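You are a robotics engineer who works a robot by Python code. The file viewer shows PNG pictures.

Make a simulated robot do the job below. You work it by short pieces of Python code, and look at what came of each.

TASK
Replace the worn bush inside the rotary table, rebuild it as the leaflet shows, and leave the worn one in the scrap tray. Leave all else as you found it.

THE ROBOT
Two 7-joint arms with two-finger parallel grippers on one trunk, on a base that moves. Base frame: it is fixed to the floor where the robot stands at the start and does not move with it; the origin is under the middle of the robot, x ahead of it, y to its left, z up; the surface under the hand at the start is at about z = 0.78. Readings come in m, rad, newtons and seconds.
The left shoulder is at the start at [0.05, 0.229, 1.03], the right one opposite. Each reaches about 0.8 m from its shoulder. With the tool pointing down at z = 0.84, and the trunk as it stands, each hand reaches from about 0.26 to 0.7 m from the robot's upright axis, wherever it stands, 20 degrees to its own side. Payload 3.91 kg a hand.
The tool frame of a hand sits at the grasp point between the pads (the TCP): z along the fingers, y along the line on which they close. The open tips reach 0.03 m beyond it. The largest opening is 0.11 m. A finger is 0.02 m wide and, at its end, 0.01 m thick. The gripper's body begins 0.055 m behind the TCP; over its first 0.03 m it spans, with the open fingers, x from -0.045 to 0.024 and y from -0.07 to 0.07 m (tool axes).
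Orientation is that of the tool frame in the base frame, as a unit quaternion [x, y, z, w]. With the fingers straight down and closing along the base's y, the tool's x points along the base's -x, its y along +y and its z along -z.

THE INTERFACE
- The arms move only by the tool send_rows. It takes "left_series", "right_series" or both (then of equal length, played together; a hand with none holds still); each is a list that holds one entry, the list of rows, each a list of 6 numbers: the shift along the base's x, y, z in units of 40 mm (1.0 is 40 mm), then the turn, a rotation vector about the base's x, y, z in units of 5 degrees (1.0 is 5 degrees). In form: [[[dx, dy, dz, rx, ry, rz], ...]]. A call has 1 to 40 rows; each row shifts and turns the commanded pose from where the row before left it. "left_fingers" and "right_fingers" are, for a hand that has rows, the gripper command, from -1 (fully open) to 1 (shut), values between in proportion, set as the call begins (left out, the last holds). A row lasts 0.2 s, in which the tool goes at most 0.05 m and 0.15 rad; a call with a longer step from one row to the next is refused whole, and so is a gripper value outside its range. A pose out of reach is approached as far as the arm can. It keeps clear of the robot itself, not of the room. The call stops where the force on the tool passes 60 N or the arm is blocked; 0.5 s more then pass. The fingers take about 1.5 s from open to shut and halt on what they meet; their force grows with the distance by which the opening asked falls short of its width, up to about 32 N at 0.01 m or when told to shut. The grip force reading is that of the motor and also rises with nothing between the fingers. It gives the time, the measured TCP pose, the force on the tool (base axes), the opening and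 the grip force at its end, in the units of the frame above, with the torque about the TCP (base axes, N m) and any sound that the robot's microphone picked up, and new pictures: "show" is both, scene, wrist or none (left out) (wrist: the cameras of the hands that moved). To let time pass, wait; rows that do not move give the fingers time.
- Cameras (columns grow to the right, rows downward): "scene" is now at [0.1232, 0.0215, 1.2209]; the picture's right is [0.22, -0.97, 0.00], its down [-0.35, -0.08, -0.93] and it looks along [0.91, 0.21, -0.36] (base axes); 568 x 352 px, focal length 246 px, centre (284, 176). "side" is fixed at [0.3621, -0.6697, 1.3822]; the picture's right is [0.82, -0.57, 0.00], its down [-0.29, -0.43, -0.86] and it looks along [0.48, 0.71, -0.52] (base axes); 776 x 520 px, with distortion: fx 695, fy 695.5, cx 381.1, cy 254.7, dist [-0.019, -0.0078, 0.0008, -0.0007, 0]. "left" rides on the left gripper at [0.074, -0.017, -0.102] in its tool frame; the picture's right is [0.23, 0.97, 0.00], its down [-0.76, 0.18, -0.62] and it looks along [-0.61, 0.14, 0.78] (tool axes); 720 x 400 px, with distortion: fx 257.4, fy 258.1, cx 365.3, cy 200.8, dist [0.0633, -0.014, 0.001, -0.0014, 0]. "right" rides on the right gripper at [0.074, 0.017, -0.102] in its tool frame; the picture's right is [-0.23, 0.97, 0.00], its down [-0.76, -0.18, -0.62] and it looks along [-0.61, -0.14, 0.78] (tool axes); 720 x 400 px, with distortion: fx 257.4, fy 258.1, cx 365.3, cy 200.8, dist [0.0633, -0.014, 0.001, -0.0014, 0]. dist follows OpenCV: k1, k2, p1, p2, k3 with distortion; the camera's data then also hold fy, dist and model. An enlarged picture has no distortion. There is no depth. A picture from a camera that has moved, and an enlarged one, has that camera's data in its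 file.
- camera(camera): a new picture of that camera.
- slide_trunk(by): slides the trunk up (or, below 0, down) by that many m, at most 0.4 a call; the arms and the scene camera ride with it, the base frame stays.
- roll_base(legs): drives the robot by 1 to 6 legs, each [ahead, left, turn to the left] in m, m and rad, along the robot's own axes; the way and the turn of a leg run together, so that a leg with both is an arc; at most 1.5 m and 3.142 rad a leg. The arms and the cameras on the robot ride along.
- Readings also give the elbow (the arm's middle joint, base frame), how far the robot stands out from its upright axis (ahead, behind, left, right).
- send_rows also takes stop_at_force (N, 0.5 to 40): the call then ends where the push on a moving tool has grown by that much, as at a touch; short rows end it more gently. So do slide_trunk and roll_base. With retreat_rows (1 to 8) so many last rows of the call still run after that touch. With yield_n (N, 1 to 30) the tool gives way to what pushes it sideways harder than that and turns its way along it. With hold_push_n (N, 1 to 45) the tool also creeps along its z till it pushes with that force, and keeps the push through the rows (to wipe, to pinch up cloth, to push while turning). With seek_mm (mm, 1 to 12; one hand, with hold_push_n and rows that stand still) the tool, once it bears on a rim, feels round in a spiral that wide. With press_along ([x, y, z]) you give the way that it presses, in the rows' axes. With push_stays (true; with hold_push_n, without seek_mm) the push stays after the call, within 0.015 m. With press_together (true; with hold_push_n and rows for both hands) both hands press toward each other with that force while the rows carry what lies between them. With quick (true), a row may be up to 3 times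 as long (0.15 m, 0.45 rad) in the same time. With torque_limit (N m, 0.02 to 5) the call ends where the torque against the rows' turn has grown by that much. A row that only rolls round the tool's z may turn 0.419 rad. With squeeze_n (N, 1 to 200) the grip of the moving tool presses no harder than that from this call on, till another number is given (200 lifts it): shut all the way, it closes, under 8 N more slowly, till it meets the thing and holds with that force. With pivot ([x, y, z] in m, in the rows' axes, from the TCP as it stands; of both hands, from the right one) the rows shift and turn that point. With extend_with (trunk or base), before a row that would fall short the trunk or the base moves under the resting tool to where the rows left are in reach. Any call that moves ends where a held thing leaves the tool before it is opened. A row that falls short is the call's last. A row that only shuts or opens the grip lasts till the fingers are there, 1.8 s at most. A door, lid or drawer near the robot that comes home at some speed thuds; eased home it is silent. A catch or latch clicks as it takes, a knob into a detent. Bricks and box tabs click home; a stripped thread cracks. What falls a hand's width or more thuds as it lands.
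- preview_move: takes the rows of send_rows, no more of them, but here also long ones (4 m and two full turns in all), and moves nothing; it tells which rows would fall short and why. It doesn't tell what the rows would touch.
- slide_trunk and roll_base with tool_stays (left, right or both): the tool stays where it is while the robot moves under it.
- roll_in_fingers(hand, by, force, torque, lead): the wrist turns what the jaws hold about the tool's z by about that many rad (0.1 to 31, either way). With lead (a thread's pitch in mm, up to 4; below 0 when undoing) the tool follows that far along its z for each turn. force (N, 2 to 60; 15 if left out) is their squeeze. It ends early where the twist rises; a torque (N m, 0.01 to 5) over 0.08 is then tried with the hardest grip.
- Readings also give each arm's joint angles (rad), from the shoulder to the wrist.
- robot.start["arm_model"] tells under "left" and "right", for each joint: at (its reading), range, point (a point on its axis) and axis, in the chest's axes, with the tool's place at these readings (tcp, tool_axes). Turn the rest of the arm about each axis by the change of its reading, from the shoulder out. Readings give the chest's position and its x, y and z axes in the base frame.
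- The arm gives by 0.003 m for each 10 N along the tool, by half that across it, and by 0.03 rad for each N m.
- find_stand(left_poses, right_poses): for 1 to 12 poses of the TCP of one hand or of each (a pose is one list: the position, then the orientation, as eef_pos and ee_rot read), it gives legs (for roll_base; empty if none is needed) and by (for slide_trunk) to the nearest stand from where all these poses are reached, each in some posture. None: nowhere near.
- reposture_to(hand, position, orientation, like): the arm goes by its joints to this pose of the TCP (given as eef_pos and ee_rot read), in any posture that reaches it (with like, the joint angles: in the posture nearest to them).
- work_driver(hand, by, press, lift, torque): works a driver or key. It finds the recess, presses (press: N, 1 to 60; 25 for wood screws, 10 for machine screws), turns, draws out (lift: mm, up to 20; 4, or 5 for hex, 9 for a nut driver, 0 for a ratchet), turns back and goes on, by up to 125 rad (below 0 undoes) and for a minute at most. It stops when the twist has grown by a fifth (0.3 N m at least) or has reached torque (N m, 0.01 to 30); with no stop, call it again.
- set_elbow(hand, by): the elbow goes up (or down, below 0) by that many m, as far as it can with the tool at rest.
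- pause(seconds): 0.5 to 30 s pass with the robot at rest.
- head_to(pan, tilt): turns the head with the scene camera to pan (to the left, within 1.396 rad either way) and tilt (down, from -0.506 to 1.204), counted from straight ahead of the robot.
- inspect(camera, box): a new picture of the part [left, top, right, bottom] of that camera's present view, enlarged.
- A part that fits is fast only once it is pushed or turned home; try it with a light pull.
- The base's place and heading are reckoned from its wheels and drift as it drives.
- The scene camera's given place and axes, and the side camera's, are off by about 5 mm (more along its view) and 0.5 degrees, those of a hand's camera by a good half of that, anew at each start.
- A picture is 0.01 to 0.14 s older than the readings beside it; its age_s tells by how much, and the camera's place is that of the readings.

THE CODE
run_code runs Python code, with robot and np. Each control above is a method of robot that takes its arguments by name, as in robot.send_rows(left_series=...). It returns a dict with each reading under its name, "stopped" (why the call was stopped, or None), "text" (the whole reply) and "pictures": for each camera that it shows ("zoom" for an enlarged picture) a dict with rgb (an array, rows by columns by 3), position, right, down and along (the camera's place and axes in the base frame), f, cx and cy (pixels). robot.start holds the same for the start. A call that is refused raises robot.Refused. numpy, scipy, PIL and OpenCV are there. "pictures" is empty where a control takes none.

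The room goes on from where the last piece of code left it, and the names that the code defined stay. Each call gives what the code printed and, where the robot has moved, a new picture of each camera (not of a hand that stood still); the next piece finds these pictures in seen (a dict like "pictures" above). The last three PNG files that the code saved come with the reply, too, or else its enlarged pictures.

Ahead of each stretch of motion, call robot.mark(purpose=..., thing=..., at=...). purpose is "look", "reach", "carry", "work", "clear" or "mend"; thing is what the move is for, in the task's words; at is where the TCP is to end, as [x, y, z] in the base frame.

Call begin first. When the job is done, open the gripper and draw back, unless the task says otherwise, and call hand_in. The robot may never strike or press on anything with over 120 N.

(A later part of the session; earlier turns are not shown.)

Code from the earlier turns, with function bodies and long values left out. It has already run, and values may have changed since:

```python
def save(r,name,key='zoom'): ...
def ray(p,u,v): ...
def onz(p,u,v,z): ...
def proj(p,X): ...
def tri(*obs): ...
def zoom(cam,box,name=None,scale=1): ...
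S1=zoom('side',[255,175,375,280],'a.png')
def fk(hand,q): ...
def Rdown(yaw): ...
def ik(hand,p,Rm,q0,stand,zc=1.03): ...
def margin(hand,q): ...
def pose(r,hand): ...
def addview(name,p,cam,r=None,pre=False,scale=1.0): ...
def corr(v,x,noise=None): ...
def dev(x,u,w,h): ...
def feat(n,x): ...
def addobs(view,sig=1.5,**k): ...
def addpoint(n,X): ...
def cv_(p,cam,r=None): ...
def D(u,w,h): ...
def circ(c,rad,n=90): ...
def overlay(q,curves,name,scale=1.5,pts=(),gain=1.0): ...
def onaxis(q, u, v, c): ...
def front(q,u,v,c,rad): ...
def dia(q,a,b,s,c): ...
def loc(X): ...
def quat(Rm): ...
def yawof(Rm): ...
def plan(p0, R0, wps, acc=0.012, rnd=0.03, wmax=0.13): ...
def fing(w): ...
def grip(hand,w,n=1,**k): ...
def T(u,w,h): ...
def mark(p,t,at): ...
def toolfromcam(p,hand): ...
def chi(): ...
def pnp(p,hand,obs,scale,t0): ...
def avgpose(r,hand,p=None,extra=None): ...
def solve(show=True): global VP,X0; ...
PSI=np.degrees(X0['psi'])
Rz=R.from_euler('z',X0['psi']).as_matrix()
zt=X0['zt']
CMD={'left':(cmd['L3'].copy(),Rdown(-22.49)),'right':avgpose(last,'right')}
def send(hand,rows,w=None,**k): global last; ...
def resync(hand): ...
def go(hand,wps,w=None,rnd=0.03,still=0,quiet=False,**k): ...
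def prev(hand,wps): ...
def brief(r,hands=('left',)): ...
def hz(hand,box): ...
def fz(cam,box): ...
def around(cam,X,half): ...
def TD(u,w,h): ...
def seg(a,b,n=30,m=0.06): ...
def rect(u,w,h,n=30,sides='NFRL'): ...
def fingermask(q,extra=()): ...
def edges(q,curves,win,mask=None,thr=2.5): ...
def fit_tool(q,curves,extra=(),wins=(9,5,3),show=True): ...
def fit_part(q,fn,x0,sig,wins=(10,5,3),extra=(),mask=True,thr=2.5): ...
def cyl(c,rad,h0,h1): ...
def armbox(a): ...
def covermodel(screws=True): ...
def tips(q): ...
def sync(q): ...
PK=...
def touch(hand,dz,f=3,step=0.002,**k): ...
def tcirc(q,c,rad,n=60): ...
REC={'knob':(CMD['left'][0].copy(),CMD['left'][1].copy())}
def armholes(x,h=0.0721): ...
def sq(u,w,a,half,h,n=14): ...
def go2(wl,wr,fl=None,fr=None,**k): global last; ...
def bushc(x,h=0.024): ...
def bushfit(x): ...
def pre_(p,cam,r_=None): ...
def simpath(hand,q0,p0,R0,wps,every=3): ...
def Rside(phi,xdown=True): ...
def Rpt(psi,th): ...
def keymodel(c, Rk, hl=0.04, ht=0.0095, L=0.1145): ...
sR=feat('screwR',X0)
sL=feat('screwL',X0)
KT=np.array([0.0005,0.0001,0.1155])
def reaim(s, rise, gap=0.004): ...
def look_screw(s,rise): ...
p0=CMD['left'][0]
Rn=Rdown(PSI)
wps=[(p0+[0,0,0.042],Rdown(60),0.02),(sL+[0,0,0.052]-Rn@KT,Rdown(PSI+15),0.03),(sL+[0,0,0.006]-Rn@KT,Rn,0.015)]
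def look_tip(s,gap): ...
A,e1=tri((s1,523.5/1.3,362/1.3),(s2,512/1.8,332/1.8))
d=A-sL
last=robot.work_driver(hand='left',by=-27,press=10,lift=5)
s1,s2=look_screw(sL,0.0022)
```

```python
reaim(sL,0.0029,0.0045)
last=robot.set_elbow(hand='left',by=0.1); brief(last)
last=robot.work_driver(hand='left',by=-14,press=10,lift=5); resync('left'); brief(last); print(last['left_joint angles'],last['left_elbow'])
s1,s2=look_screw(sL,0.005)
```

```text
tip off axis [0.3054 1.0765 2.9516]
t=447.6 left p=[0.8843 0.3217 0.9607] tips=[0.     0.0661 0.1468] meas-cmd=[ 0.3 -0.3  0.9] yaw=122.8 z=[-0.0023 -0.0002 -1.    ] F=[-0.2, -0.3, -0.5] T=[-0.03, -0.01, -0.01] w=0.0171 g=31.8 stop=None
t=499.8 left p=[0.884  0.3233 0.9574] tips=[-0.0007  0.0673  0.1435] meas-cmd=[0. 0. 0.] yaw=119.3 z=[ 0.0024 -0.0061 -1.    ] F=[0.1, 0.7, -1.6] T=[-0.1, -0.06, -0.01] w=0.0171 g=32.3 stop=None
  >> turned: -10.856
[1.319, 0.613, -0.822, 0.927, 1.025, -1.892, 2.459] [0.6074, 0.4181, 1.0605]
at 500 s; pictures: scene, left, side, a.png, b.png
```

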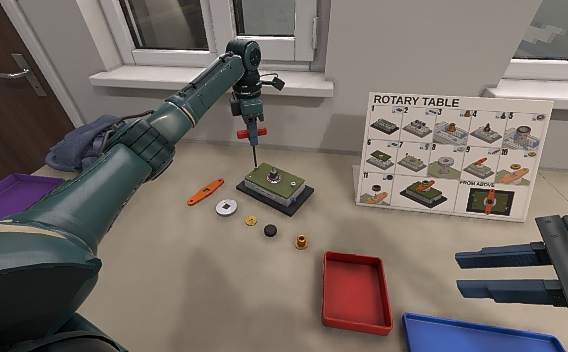

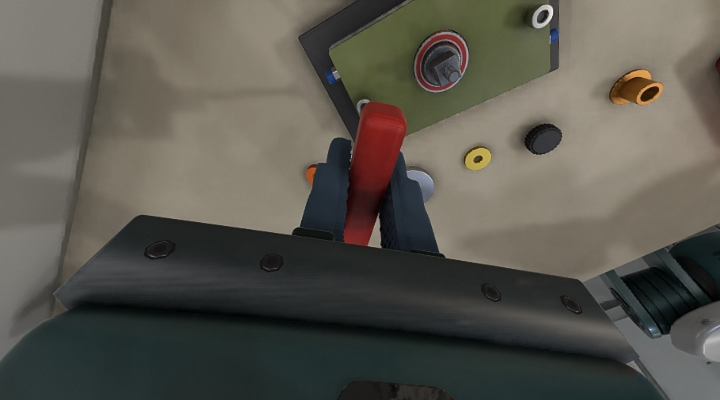

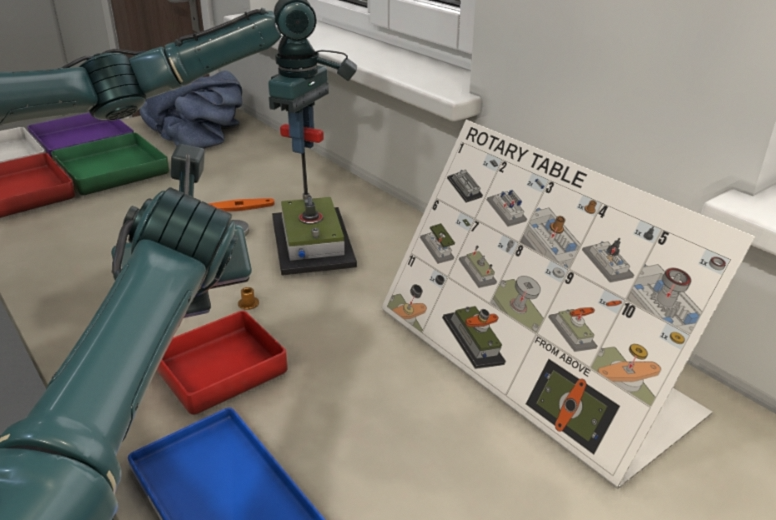

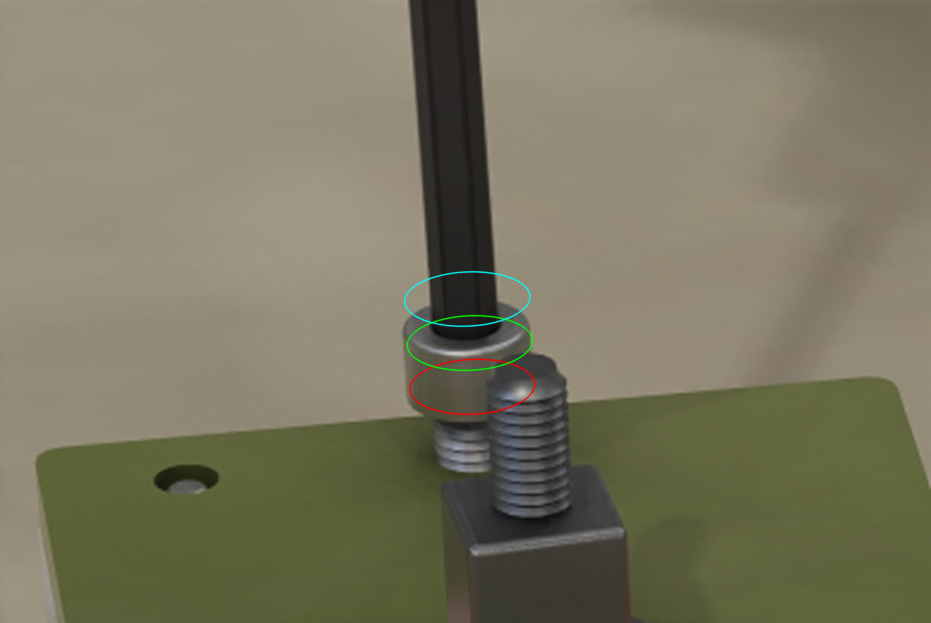

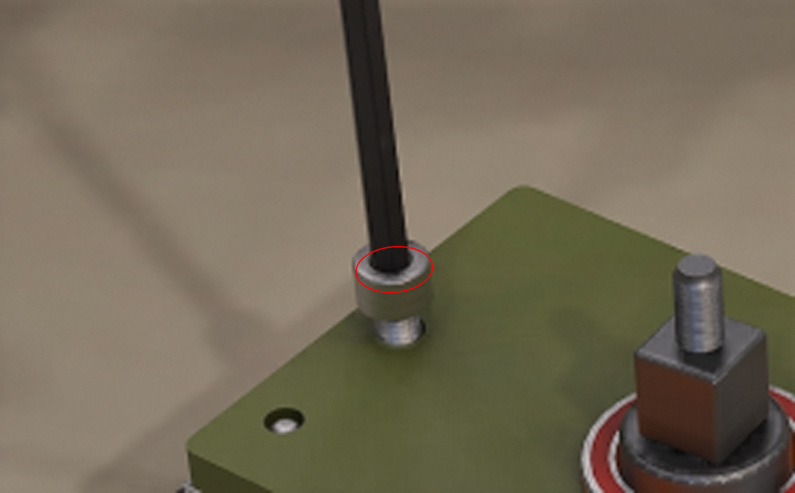

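```python
mark('clear','far screw',CMD['left'][0]+[0,0,0.005])
d=Rz@np.array([0.0003,-0.0009,0])
send('left',[np.r_[d/0.04,0,0,0],[0,0,0.04,0,0,0],[0,0,0.05,0,0,0]]); brief(last)
s1,s2=look_screw(sL,0.005)
```

```text
t=500.9 left p=[0.8845 0.3215 0.9613] tips=[0.0004 0.0661 0.1474] meas-cmd=[ 0.9 -0.6  0.3] yaw=119.4 z=[ 0.0019  0.0016 -1.    ] F=[1.4, 1.3, -0.3] T=[-0.01, -0.02, -0.01] w=0.0171 g=31.5 stop=None
at 501 s; pictures: scene, left, side, a.png, b.png
```

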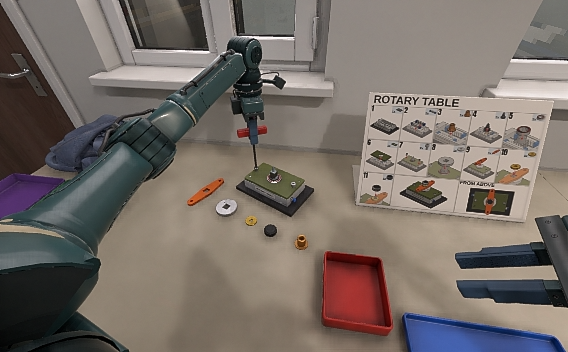

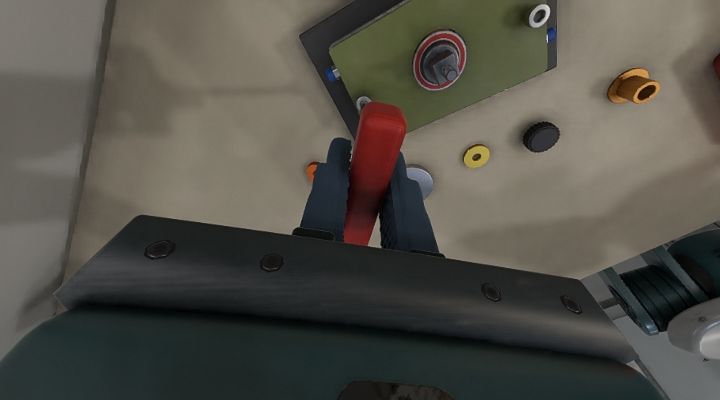

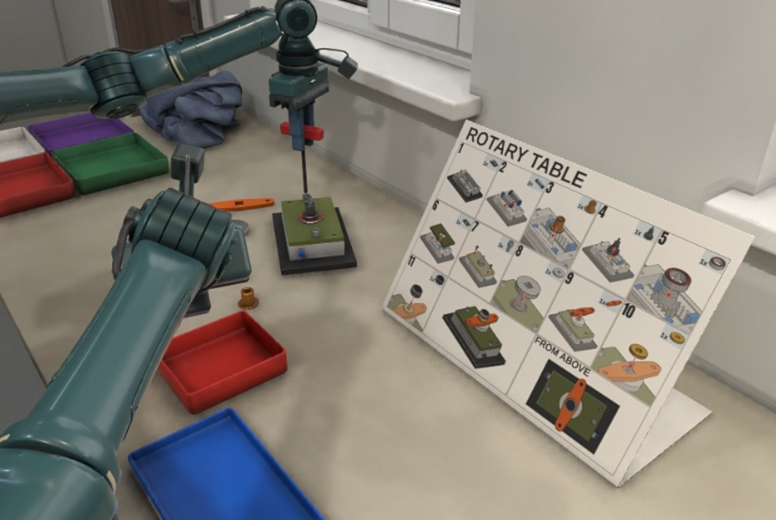

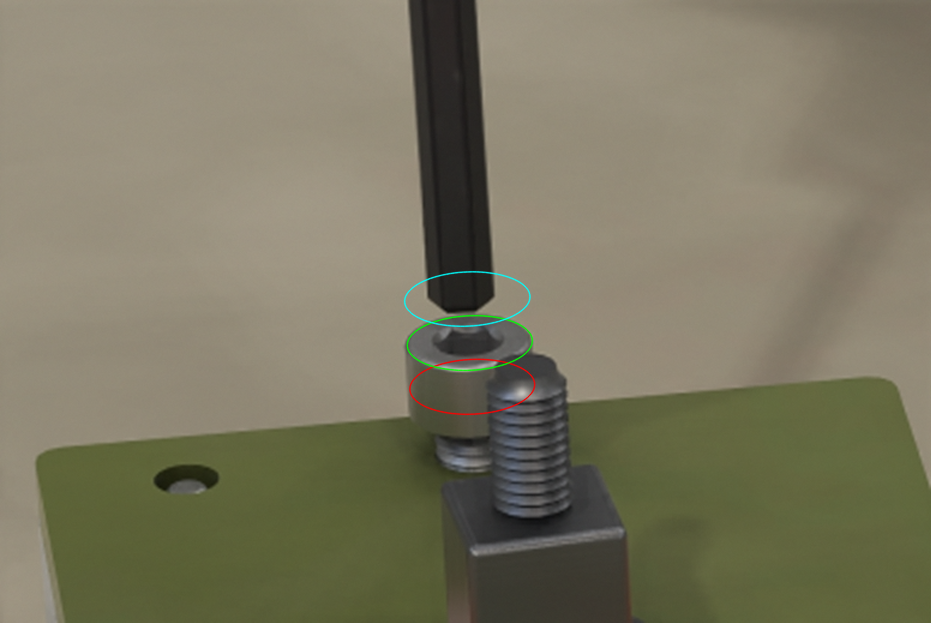

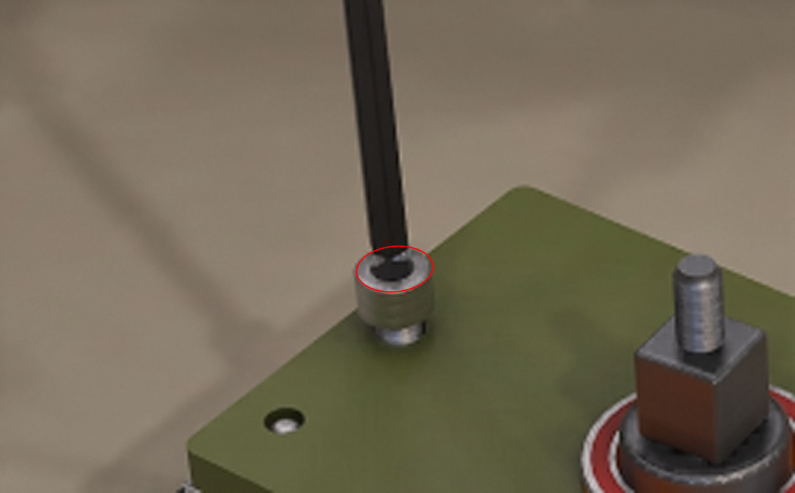

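```python
UP=np.array([0,0,0.05])
p0=CMD['left'][0]; LH,RLH=REC['ho_l']; RH,RRH=REC['ho_r']; LH=LH+UP; RH=RH+UP
wl=[(p0+[0,0,0.05],Rdown(95),0.025),(np.array([0.77,0.21,1.04]),Rdown(0),0.035),(LH,RLH,0.03)]
wr=[(RH-RRH[:,2]*0.05,RRH,0.008)]
prev('left',wl); prev('right',wr)
mark('carry','hex key, to the other hand',LH)
go2(wl,wr); print(last['left_joint angles'],last['right_joint angles'])
qr=hz('right',[220,0,560,260]); tp,tR=avgpose(last,'left',None,CMD['left'][0]); kc=tp+tR@[0.0005,0,0.003]
overlay(qr,keymodel(kc,tR,ht=0.009,L=0.1125),'b.png',1.5)
rp,rR=qr['tool']; print('key middle in right tool',rR.T@(kc-rp),rR.T@tR)
ql=hz('left',[300,70,460,200]); tp,tR=ql['tool']; overlay(ql,keymodel(tp+tR@[0,0,0.003],tR,ht=0.009),'a.png',1.5)
```

```text
24 every row is in reach
19 every row is in reach
t=506.1 left p=[0.6725 0.0849 1.0337] tips=[-0.1014 -0.2528  0.2268] meas-cmd=[ 0.1 -0.8  1. ] yaw=-13.3 z=[-0.1377 -0.6286 -0.7654] F=[-0.5, 0.1, -0.5] T=[0.0, 0.01, 0.02] w=0.0171 g=32.4 stop=None
t=506.1 right p=[ 0.651  -0.0075  1.0321] tips=[-0.0929 -0.3046  0.2289] meas-cmd=[-0.2 -0.3 -0.1] yaw=-103.3 z=[ 0.1764  0.747  -0.641 ] F=[-0.7, -0.6, -0.3] T=[0.03, -0.02, 0.01] w=0.0299 g=0.0 stop=None
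[1.384, 0.813, -1.124, 1.859, 1.885, -1.299, 1.028] [1.459, 0.679, -1.304, 1.831, -1.21, 0.993, -0.513]
key middle in right tool [ 0.0589 -0.001   0.0721] [[-0.0111 -0.0032 -0.9999]
 [-0.9999  0.      0.0111]
 [-0.      1.     -0.0032]]
at 506 s; pictures: scene, right, left, side, b.png, a.png
```

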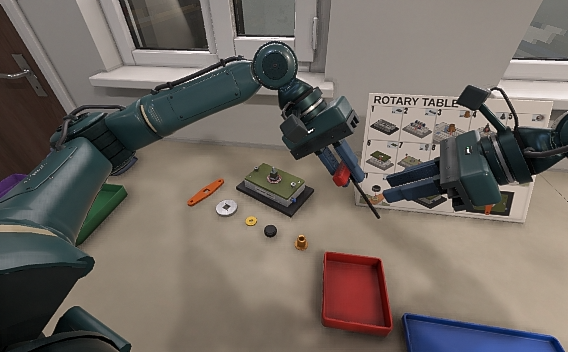

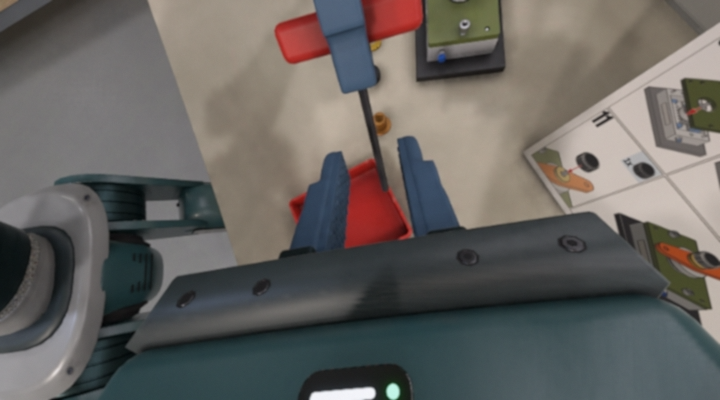

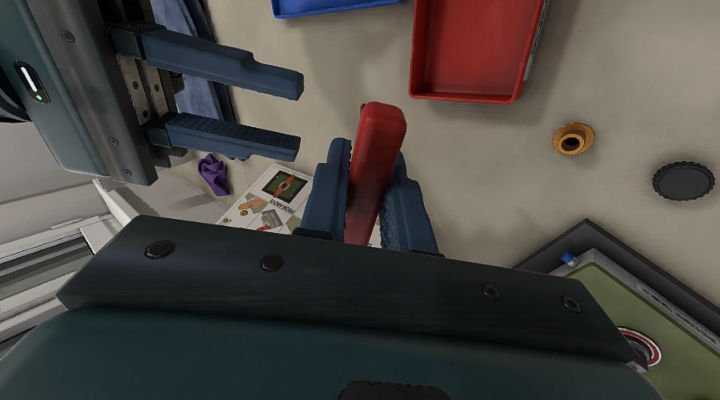

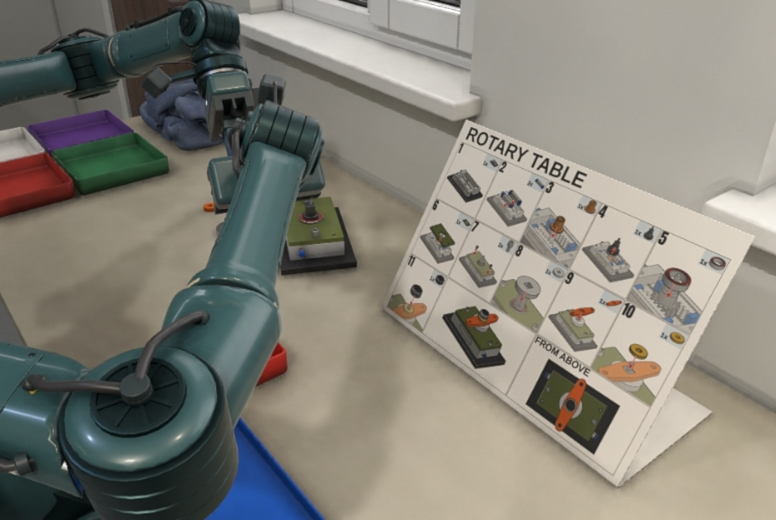

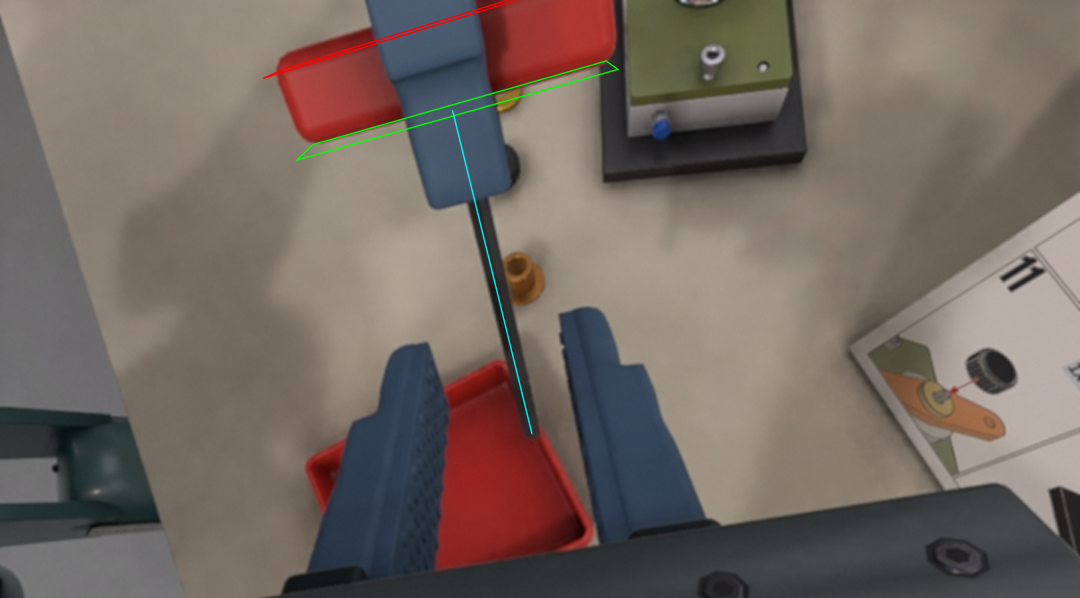

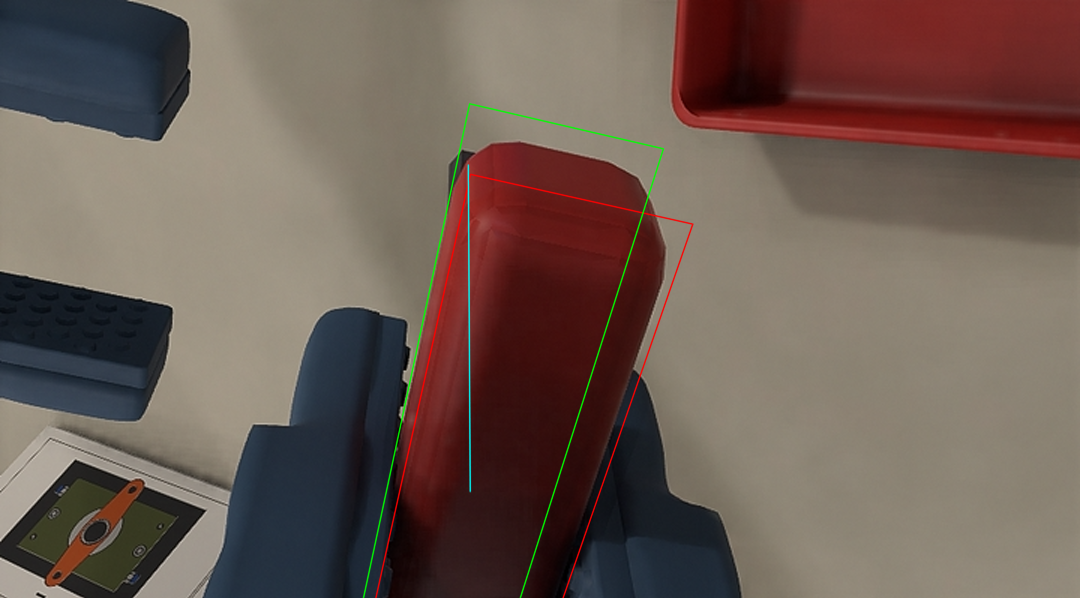

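```python
mark('reach','shaft of the hex key',RH)
go('right',[(RH-RRH[:,1]*0.0004-RRH[:,2]*0.0004,RRH,0.015)])
grip('right',0.0,3,squeeze_n=200); brief(last,('left',))
if 0.003<last['right_width']<0.008 and last['right_gripper_force']>25:
    mark('clear','hex key',LH-RLH[:,2]*0.07)
    grip('left',0.048)
overlay(hz('right',[220,0,560,260]),[],'b.png',1.2)
cc=D(-X0['hu'],-X0['hw'],0); S1c=cv_(S1,'side'); print('cover bottom',onaxis(S1c,259,353,cc)[1]-zt,'top',onaxis(S1c,257,333,cc)[1]-zt)
```

```text
t=507.2 right p=[0.6596 0.0303 1.0013] tips=[-0.0995 -0.2664  0.1982] meas-cmd=[-0.1  0.5  1.1] yaw=-103.4 z=[ 0.1777  0.7466 -0.6411] F=[0.2, 0.3, 0.6] T=[0.0, -0.05, 0.02] w=0.0299 g=0.0 stop=None
t=508.3 right p=[0.6595 0.0298 1.0012] tips=[-0.0995 -0.2669  0.198 ] meas-cmd=[-0.  -0.   0.9] yaw=-103.2 z=[ 0.1748  0.7472 -0.6413] F=[1.8, -0.9, 0.4] T=[0.0, -0.04, -0.06] w=0.0049 g=32.0 stop=None
  >> right_mean force: [1.51, -0.38, -0.16]
t=508.3 left p=[0.6716 0.0852 1.0326] tips=[-0.1025 -0.2528  0.2257] meas-cmd=[-0.9 -0.8 -0. ] yaw=-13.3 z=[-0.1428 -0.6251 -0.7674] F=[-1.9, 0.3, -0.5] T=[0.03, 0.07, -0.07] w=0.0171 g=32.2 stop=None
  >> left_mean force: [-1.46, 0.58, -0.83]
t=509.1 left p=[0.6727 0.0846 1.0339] tips=[-0.1013 -0.253   0.227 ] meas-cmd=[ 0.3 -0.9  1.2] yaw=-13.3 z=[-0.1421 -0.6262 -0.7666] F=[-0.5, 0.5, -0.6] T=[0.0, 0.02, 0.01] w=0.048 g=0.0 stop=None
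  >> left_mean force: [-0.69, 0.35, 0.02]
cover bottom 0.03806518622365995 top 0.04555842408068522
at 509 s; pictures: scene, right, left, side, b.png
```

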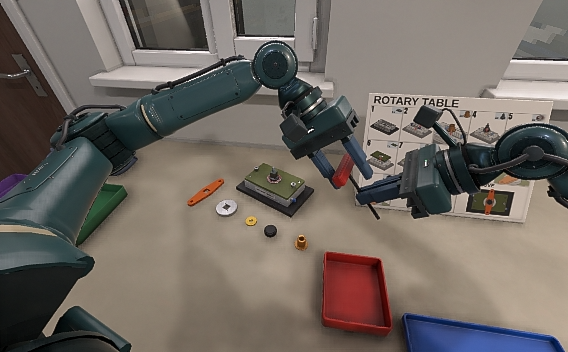

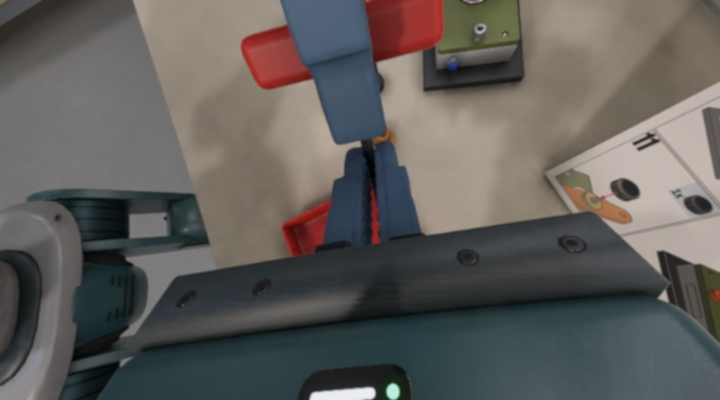

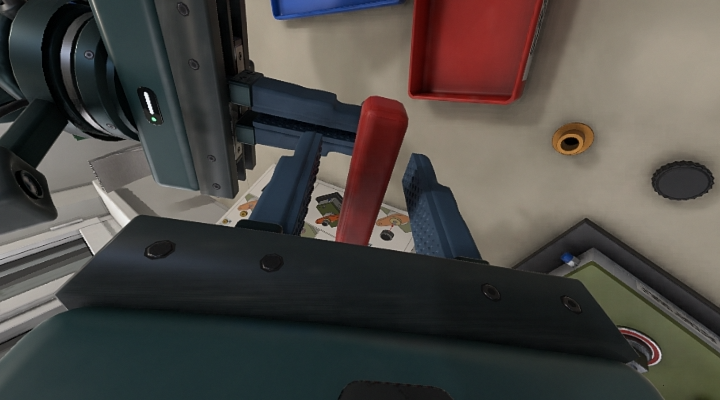

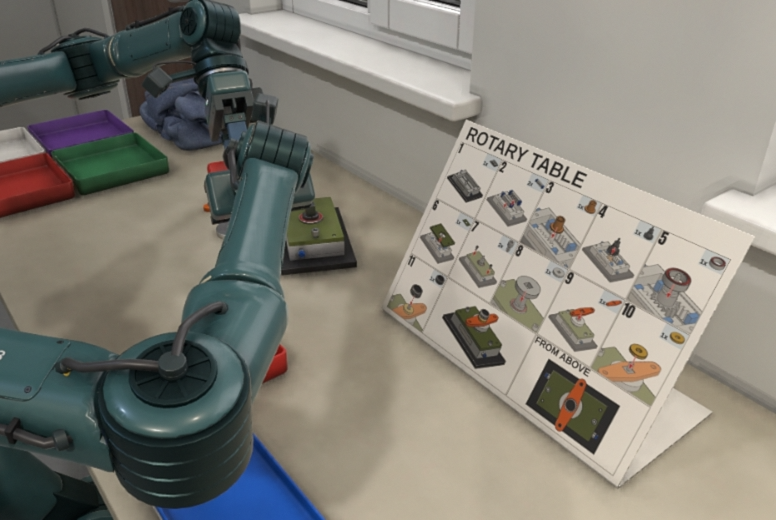

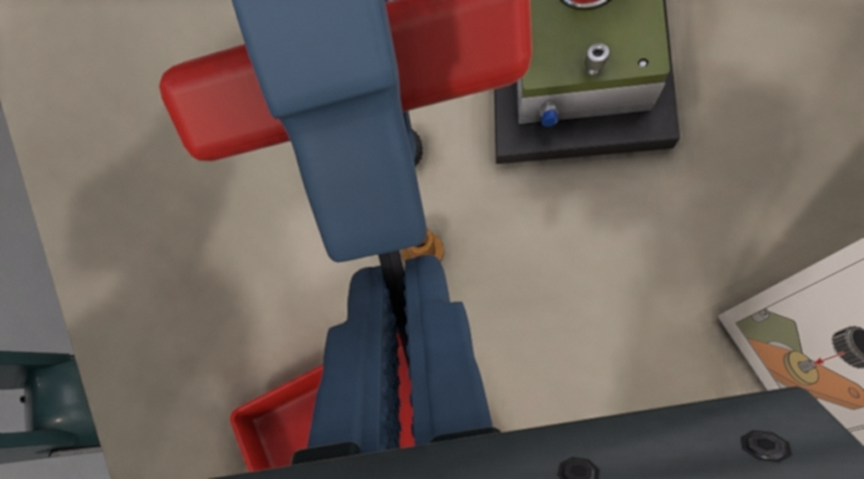

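```python
REC['ho_l2']=(CMD['left'][0].copy(),CMD['left'][1].copy()); REC['ho_r2']=(CMD['right'][0].copy(),CMD['right'][1].copy())
RW=np.array([0.51,-0.16,0.98]); RC=Rdown(PSI-90)
wl=[(LH-RLH[:,2]*0.06,None,0.025),(T(-0.04,-0.03,0.17),Rdown(PSI-60),0.035),(T(0,0,0.125),RC,0.03),(T(0,0,0.062),None,0.02)]
wr=[(CMD['right'][0]-RRH[:,0]*0.035,None,0.012),(RW,None,0.03)]
prev('left',wl); prev('right',wr)
mark('reach','cover',T(0,0,0.0388))
go2(wl,wr,fl=0.11); print(last['left_joint angles'],last['left_elbow'])
def basemodel(): return rect(X0['pu']+.0002,X0['pw']+.0002,X0['hp']-.0008)
def covermodel2(): return rect(X0['hu'],X0['hw'],X0['hc'])+[circ(feat(n,X0),0.0034,20) for n in('dowelR','dowelL')]+basemodel()
WB2=[150,0,580,240]
q=hz('left',WB2); q=fit_tool(q,covermodel2()); overlay(q,covermodel2(),'a.png',1.8)
```

```text
22 every row is in reach
13 every row is in reach
t=513.9 left p=[0.8604 0.2593 0.8754] tips=[ 0.0017 -0.0009  0.0615] meas-cmd=[ 1.9 -0.7 -0.5] yaw=-112.7 z=[-0.0098 -0.0026 -0.9999] F=[0.3, 0.3, 0.2] T=[-0.01, 0.02, 0.01] w=0.1097 g=0.1 stop=None
t=513.9 right p=[ 0.5087 -0.1612  0.9802] tips=[-0.1657 -0.5011  0.177 ] meas-cmd=[-0.8 -1.6  0.2] yaw=-103.1 z=[ 0.1721  0.7483 -0.6407] F=[0.1, -0.6, 0.2] T=[-0.01, 0.03, 0.0] w=0.0049 g=31.8 stop=None
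[1.382, 0.656, -1.377, 1.072, 1.41, -1.574, -1.335] [0.6073, 0.4243, 1.0679]
fit: tips=[ 1.0287 -1.0845 61.0944] yaw=-112.82 zaxis(dev)=[-0.0087 -0.0055 -0.9999] n=132 med=0.27px true-cmd=[ 1.0287 -1.0845 -0.9056]
at 514 s; pictures: scene, right, left, side, a.png
```

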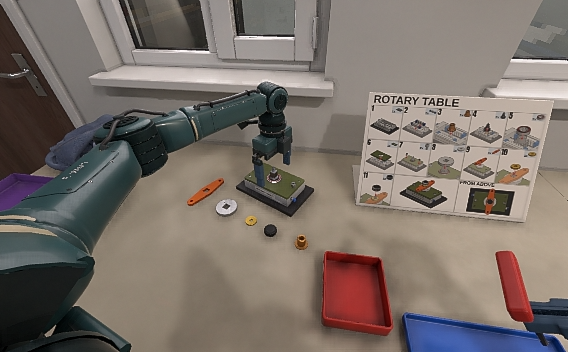

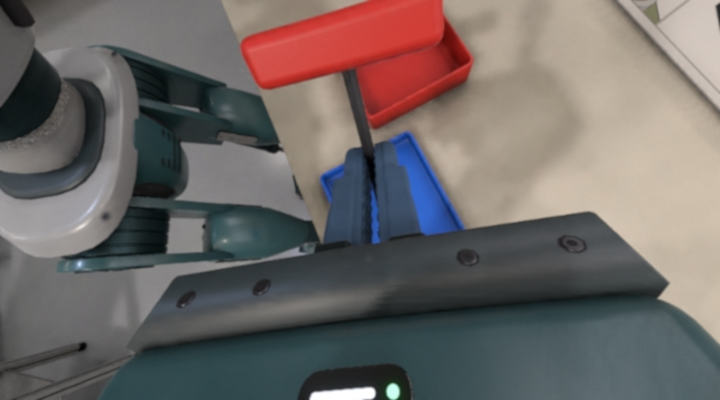

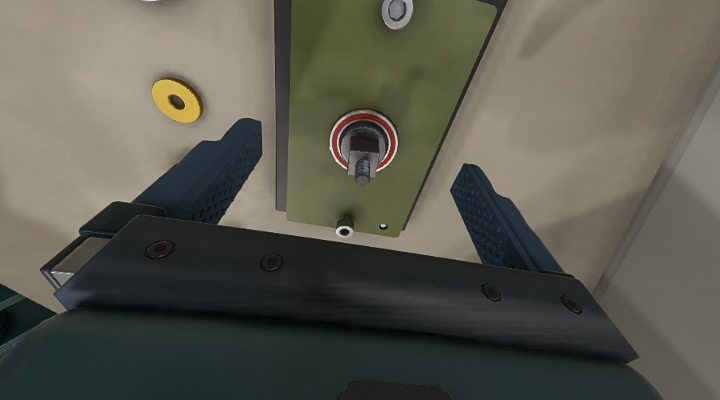

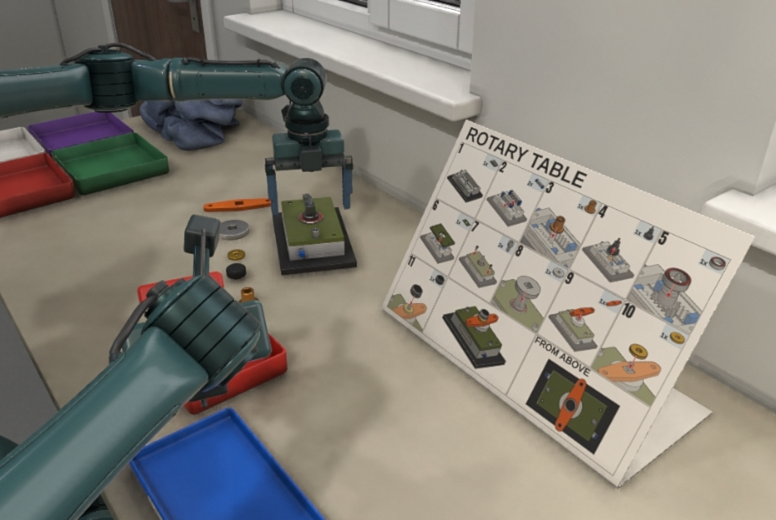

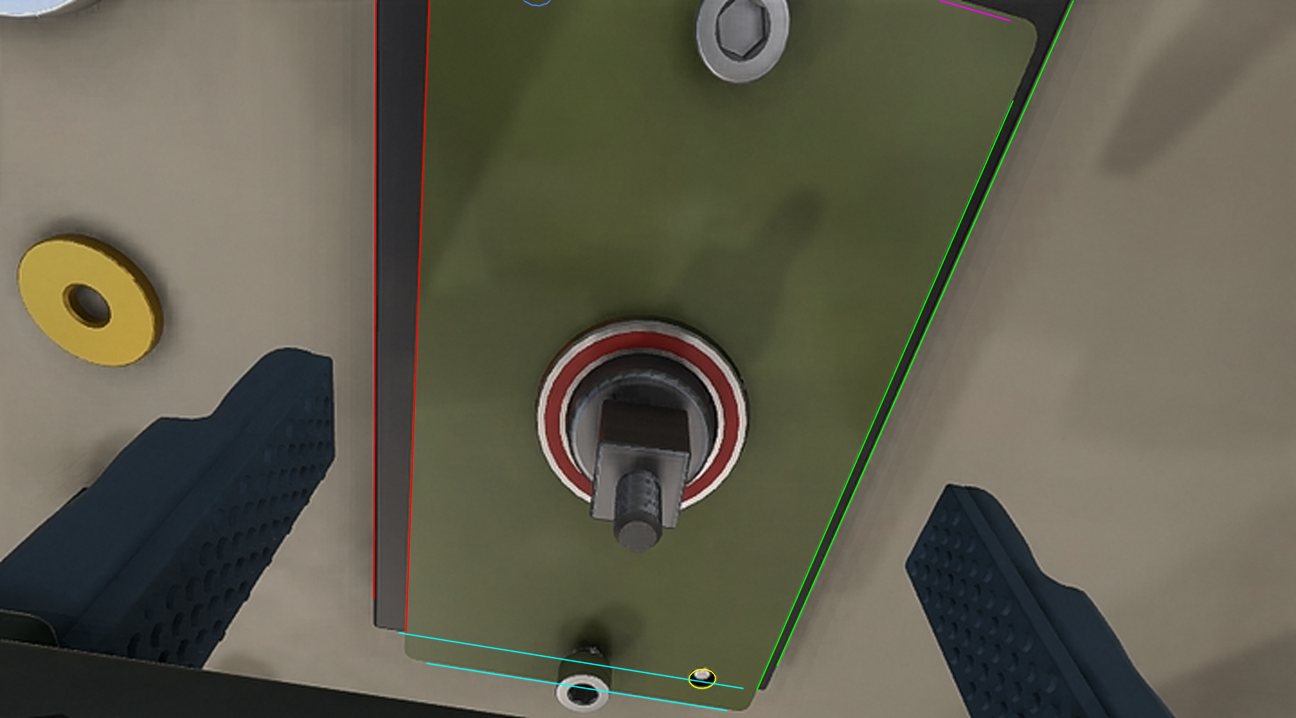

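```python
def sync2(q): CMD[q['raw']['cam']]=(q['tool'][0].copy(),q['tool'][1].copy())
sync2(q)
go('left',[(T(0,0,0.0392),RC,0.01)])
q=hz('left',WB2); q=fit_tool(q,covermodel2())
if abs(tips(q)[2]-0.0392)<0.0008 and abs(tips(q)[0])<0.0015:
    grip('left',0.0,2,squeeze_n=200)
    q=hz('left',WB2); q=fit_tool(q,covermodel2())
overlay(fz('side',[260,175,370,280]),[],'b.png',1.2)
```

```text
t=515.0 left p=[0.8588 0.2608 0.8537] tips=[0.0001 0.0002 0.0398] meas-cmd=[-0.1  0.1  0.6] yaw=-112.3 z=[ 0.008   0.0008 -1.    ] F=[0.4, -0.3, -0.7] T=[0.01, -0.01, 0.01] w=0.1097 g=0.0 stop=None
fit: tips=[-0.2009 -0.0257 40.0459] yaw=-112.31 zaxis(dev)=[ 0.0032  0.0054 -1.    ] n=108 med=0.25px true-cmd=[-0.2009 -0.0257  0.8459]
at 515 s; pictures: scene, left, side, b.png
```

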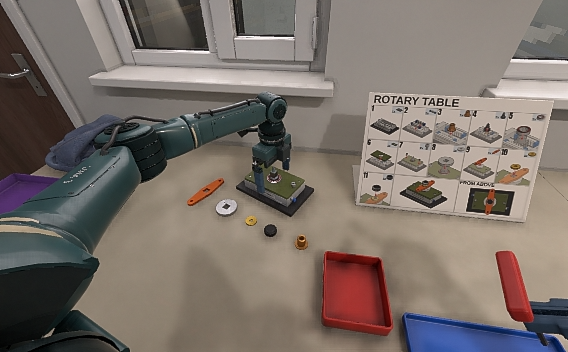

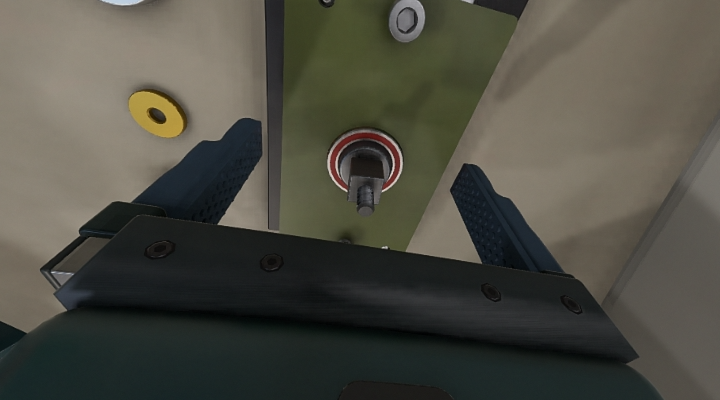

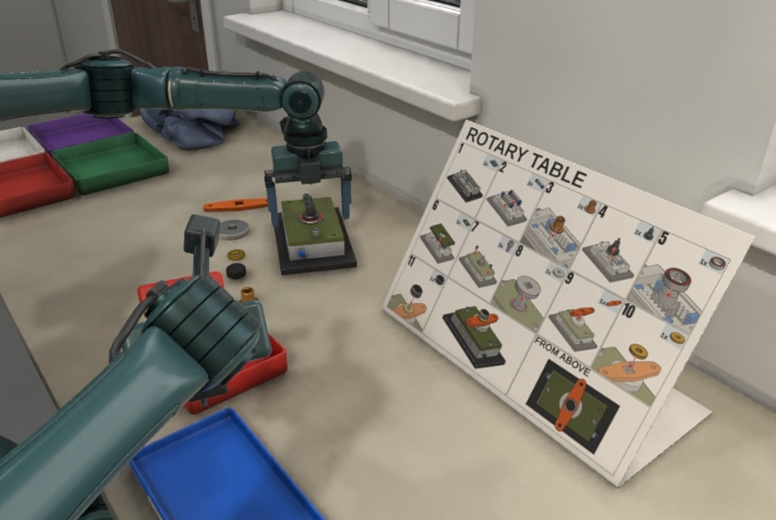

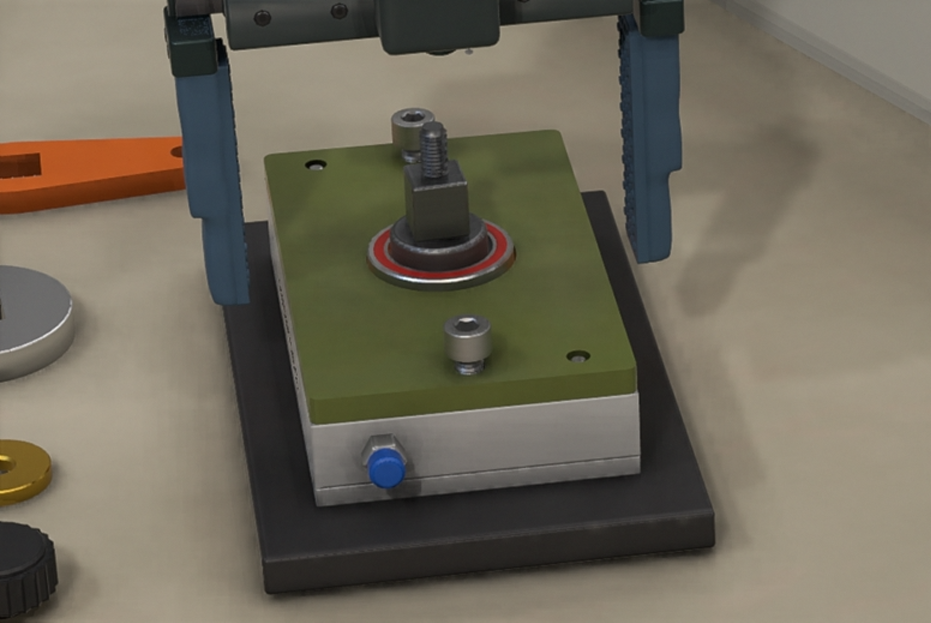

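```python
send('left',[[0,0,-0.02,0,0,0],np.zeros(6)],w=0.0,squeeze_n=200); brief(last)
q=hz('left',WB2); q=fit_tool(q,covermodel2()); REC['cover_on']=q; REC['cover_cmd']=(CMD['left'][0].copy(),CMD['left'][1].copy())
mark('carry','cover with its screws',T(-0.26,0.03,-0.001))
r=send('left',[[0,0,0.05,0,0,0]]*3+[[0,0,0.1,0,0,0]]*4,stop_at_force=10); brief(r)
overlay(fz('side',[260,170,370,275]),[],'b.png',1.4,gain=1.2)
overlay(around('scene',D(0,0,0.04),32),[],'a.png',1.8,gain=1.2)
```

```text
t=516.0 left p=[0.8591 0.2611 0.8539] tips=[0.0002 0.0006 0.04  ] meas-cmd=[-0.   0.5  1.6] yaw=-112.4 z=[ 0.0079  0.0003 -1.    ] F=[-1.0, -0.3, 0.5] T=[0.08, -0.13, 0.03] w=0.0899 g=32.2 stop=None
fit: tips=[ 0.1811 -0.1326 39.7272] yaw=-112.49 zaxis(dev)=[ 0.0044  0.0044 -1.    ] n=80 med=0.25px true-cmd=[ 0.1811 -0.1326  1.3272]
t=517.8 left p=[0.8579 0.2605 0.8759] tips=[-0.0007 -0.0004  0.062 ] meas-cmd=[-0.9 -0.5  1.6] yaw=-112.4 z=[ 0.0073  0.0003 -1.    ] F=[-0.3, -0.3, -3.1] T=[-0.01, -0.02, 0.01] w=0.0899 g=31.5 stop=None
at 518 s; pictures: scene, left, side, b.png, a.png
```

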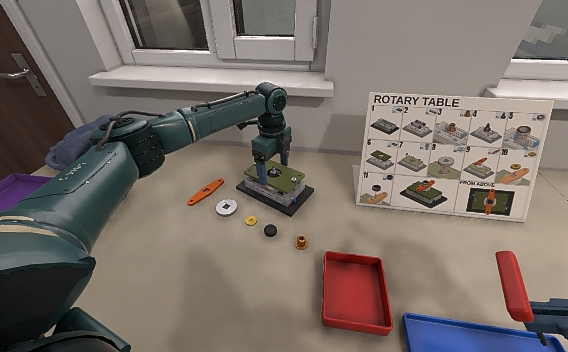

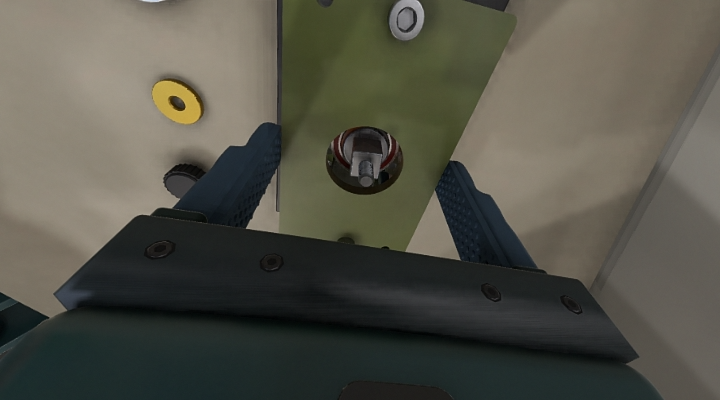

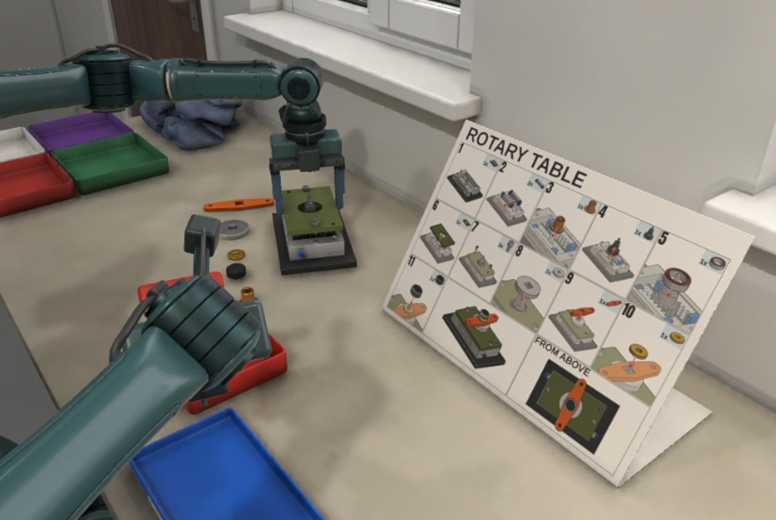

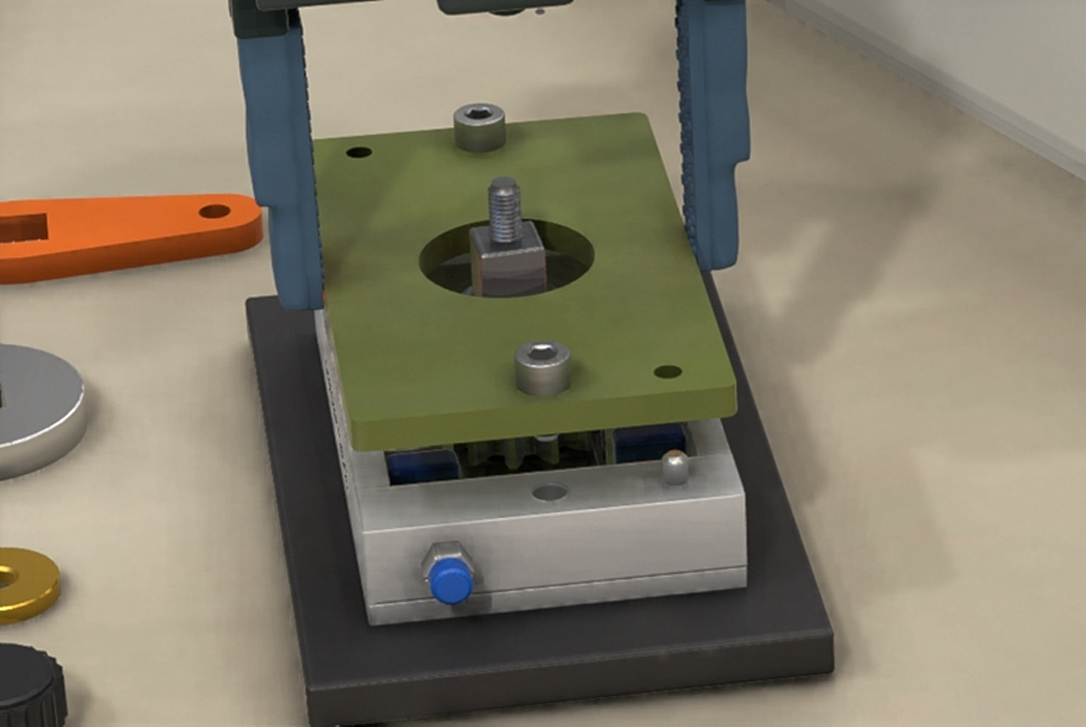

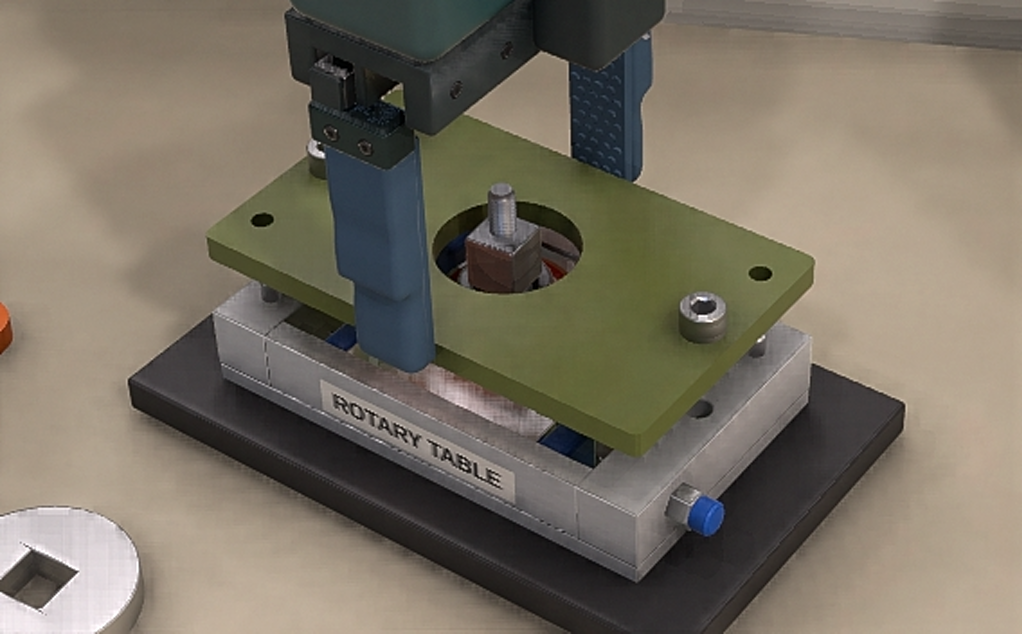

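```python
PK['cover']=(-0.26,0.03)
p0=CMD['left'][0]
wps=[(p0+[0,0,0.07],None,0.015),(T(*PK['cover'],0.115),None,0.03),(T(*PK['cover'],0.012),None,0.025)]
prev('left',wps)
go('left',wps)
if not last['stopped']: touch('left',0.018,4,0.0015)
print(last['left_joint angles'],last['left_elbow'])
overlay(fz('side',[262,178,368,278]),[],'b.png',1.6,gain=1.2)
overlay(around('side',D(*PK['cover'],0.01),40),[],'c.png',1.2,gain=1.2)
overlay(around('scene',D(0,0,0.04),30),[],'a.png',1.8,gain=1.2)
```

```text
19 every row is in reach
t=522.1 left p=[0.6295 0.3884 0.8274] tips=[-0.2606  0.0301  0.0135] meas-cmd=[-0.8  0.1  1.5] yaw=-112.4 z=[ 0.005  -0.0014 -1.    ] F=[0.0, 0.2, -3.2] T=[0.02, -0.02, -0.03] w=0.0899 g=31.4 stop=None
t=524.9 left p=[0.63   0.3875 0.8145] tips=[-0.2599  0.0295  0.0006] meas-cmd=[0. 0. 0.] yaw=-112.4 z=[ 0.0022 -0.0001 -1.    ] F=[0.8, -0.5, -1.5] T=[0.05, -0.04, 0.05] w=0.0899 g=32.0 stop=stopped in row 12 (left hand): the force on the tool changed by as much as was asked; the commanded pose now lies on the row's line, as far along as the tool got
  >> stopped in row 12 (left hand): the force on the tool changed by as much as was asked; the commanded pose now lies on the row's line, as far along as the tool got
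[1.052, 1.475, -1.421, 2.105, 1.333, -1.281, -1.066] [0.4378, 0.5988, 1.0946]
at 525 s; pictures: scene, left, side, b.png, c.png, a.png
```

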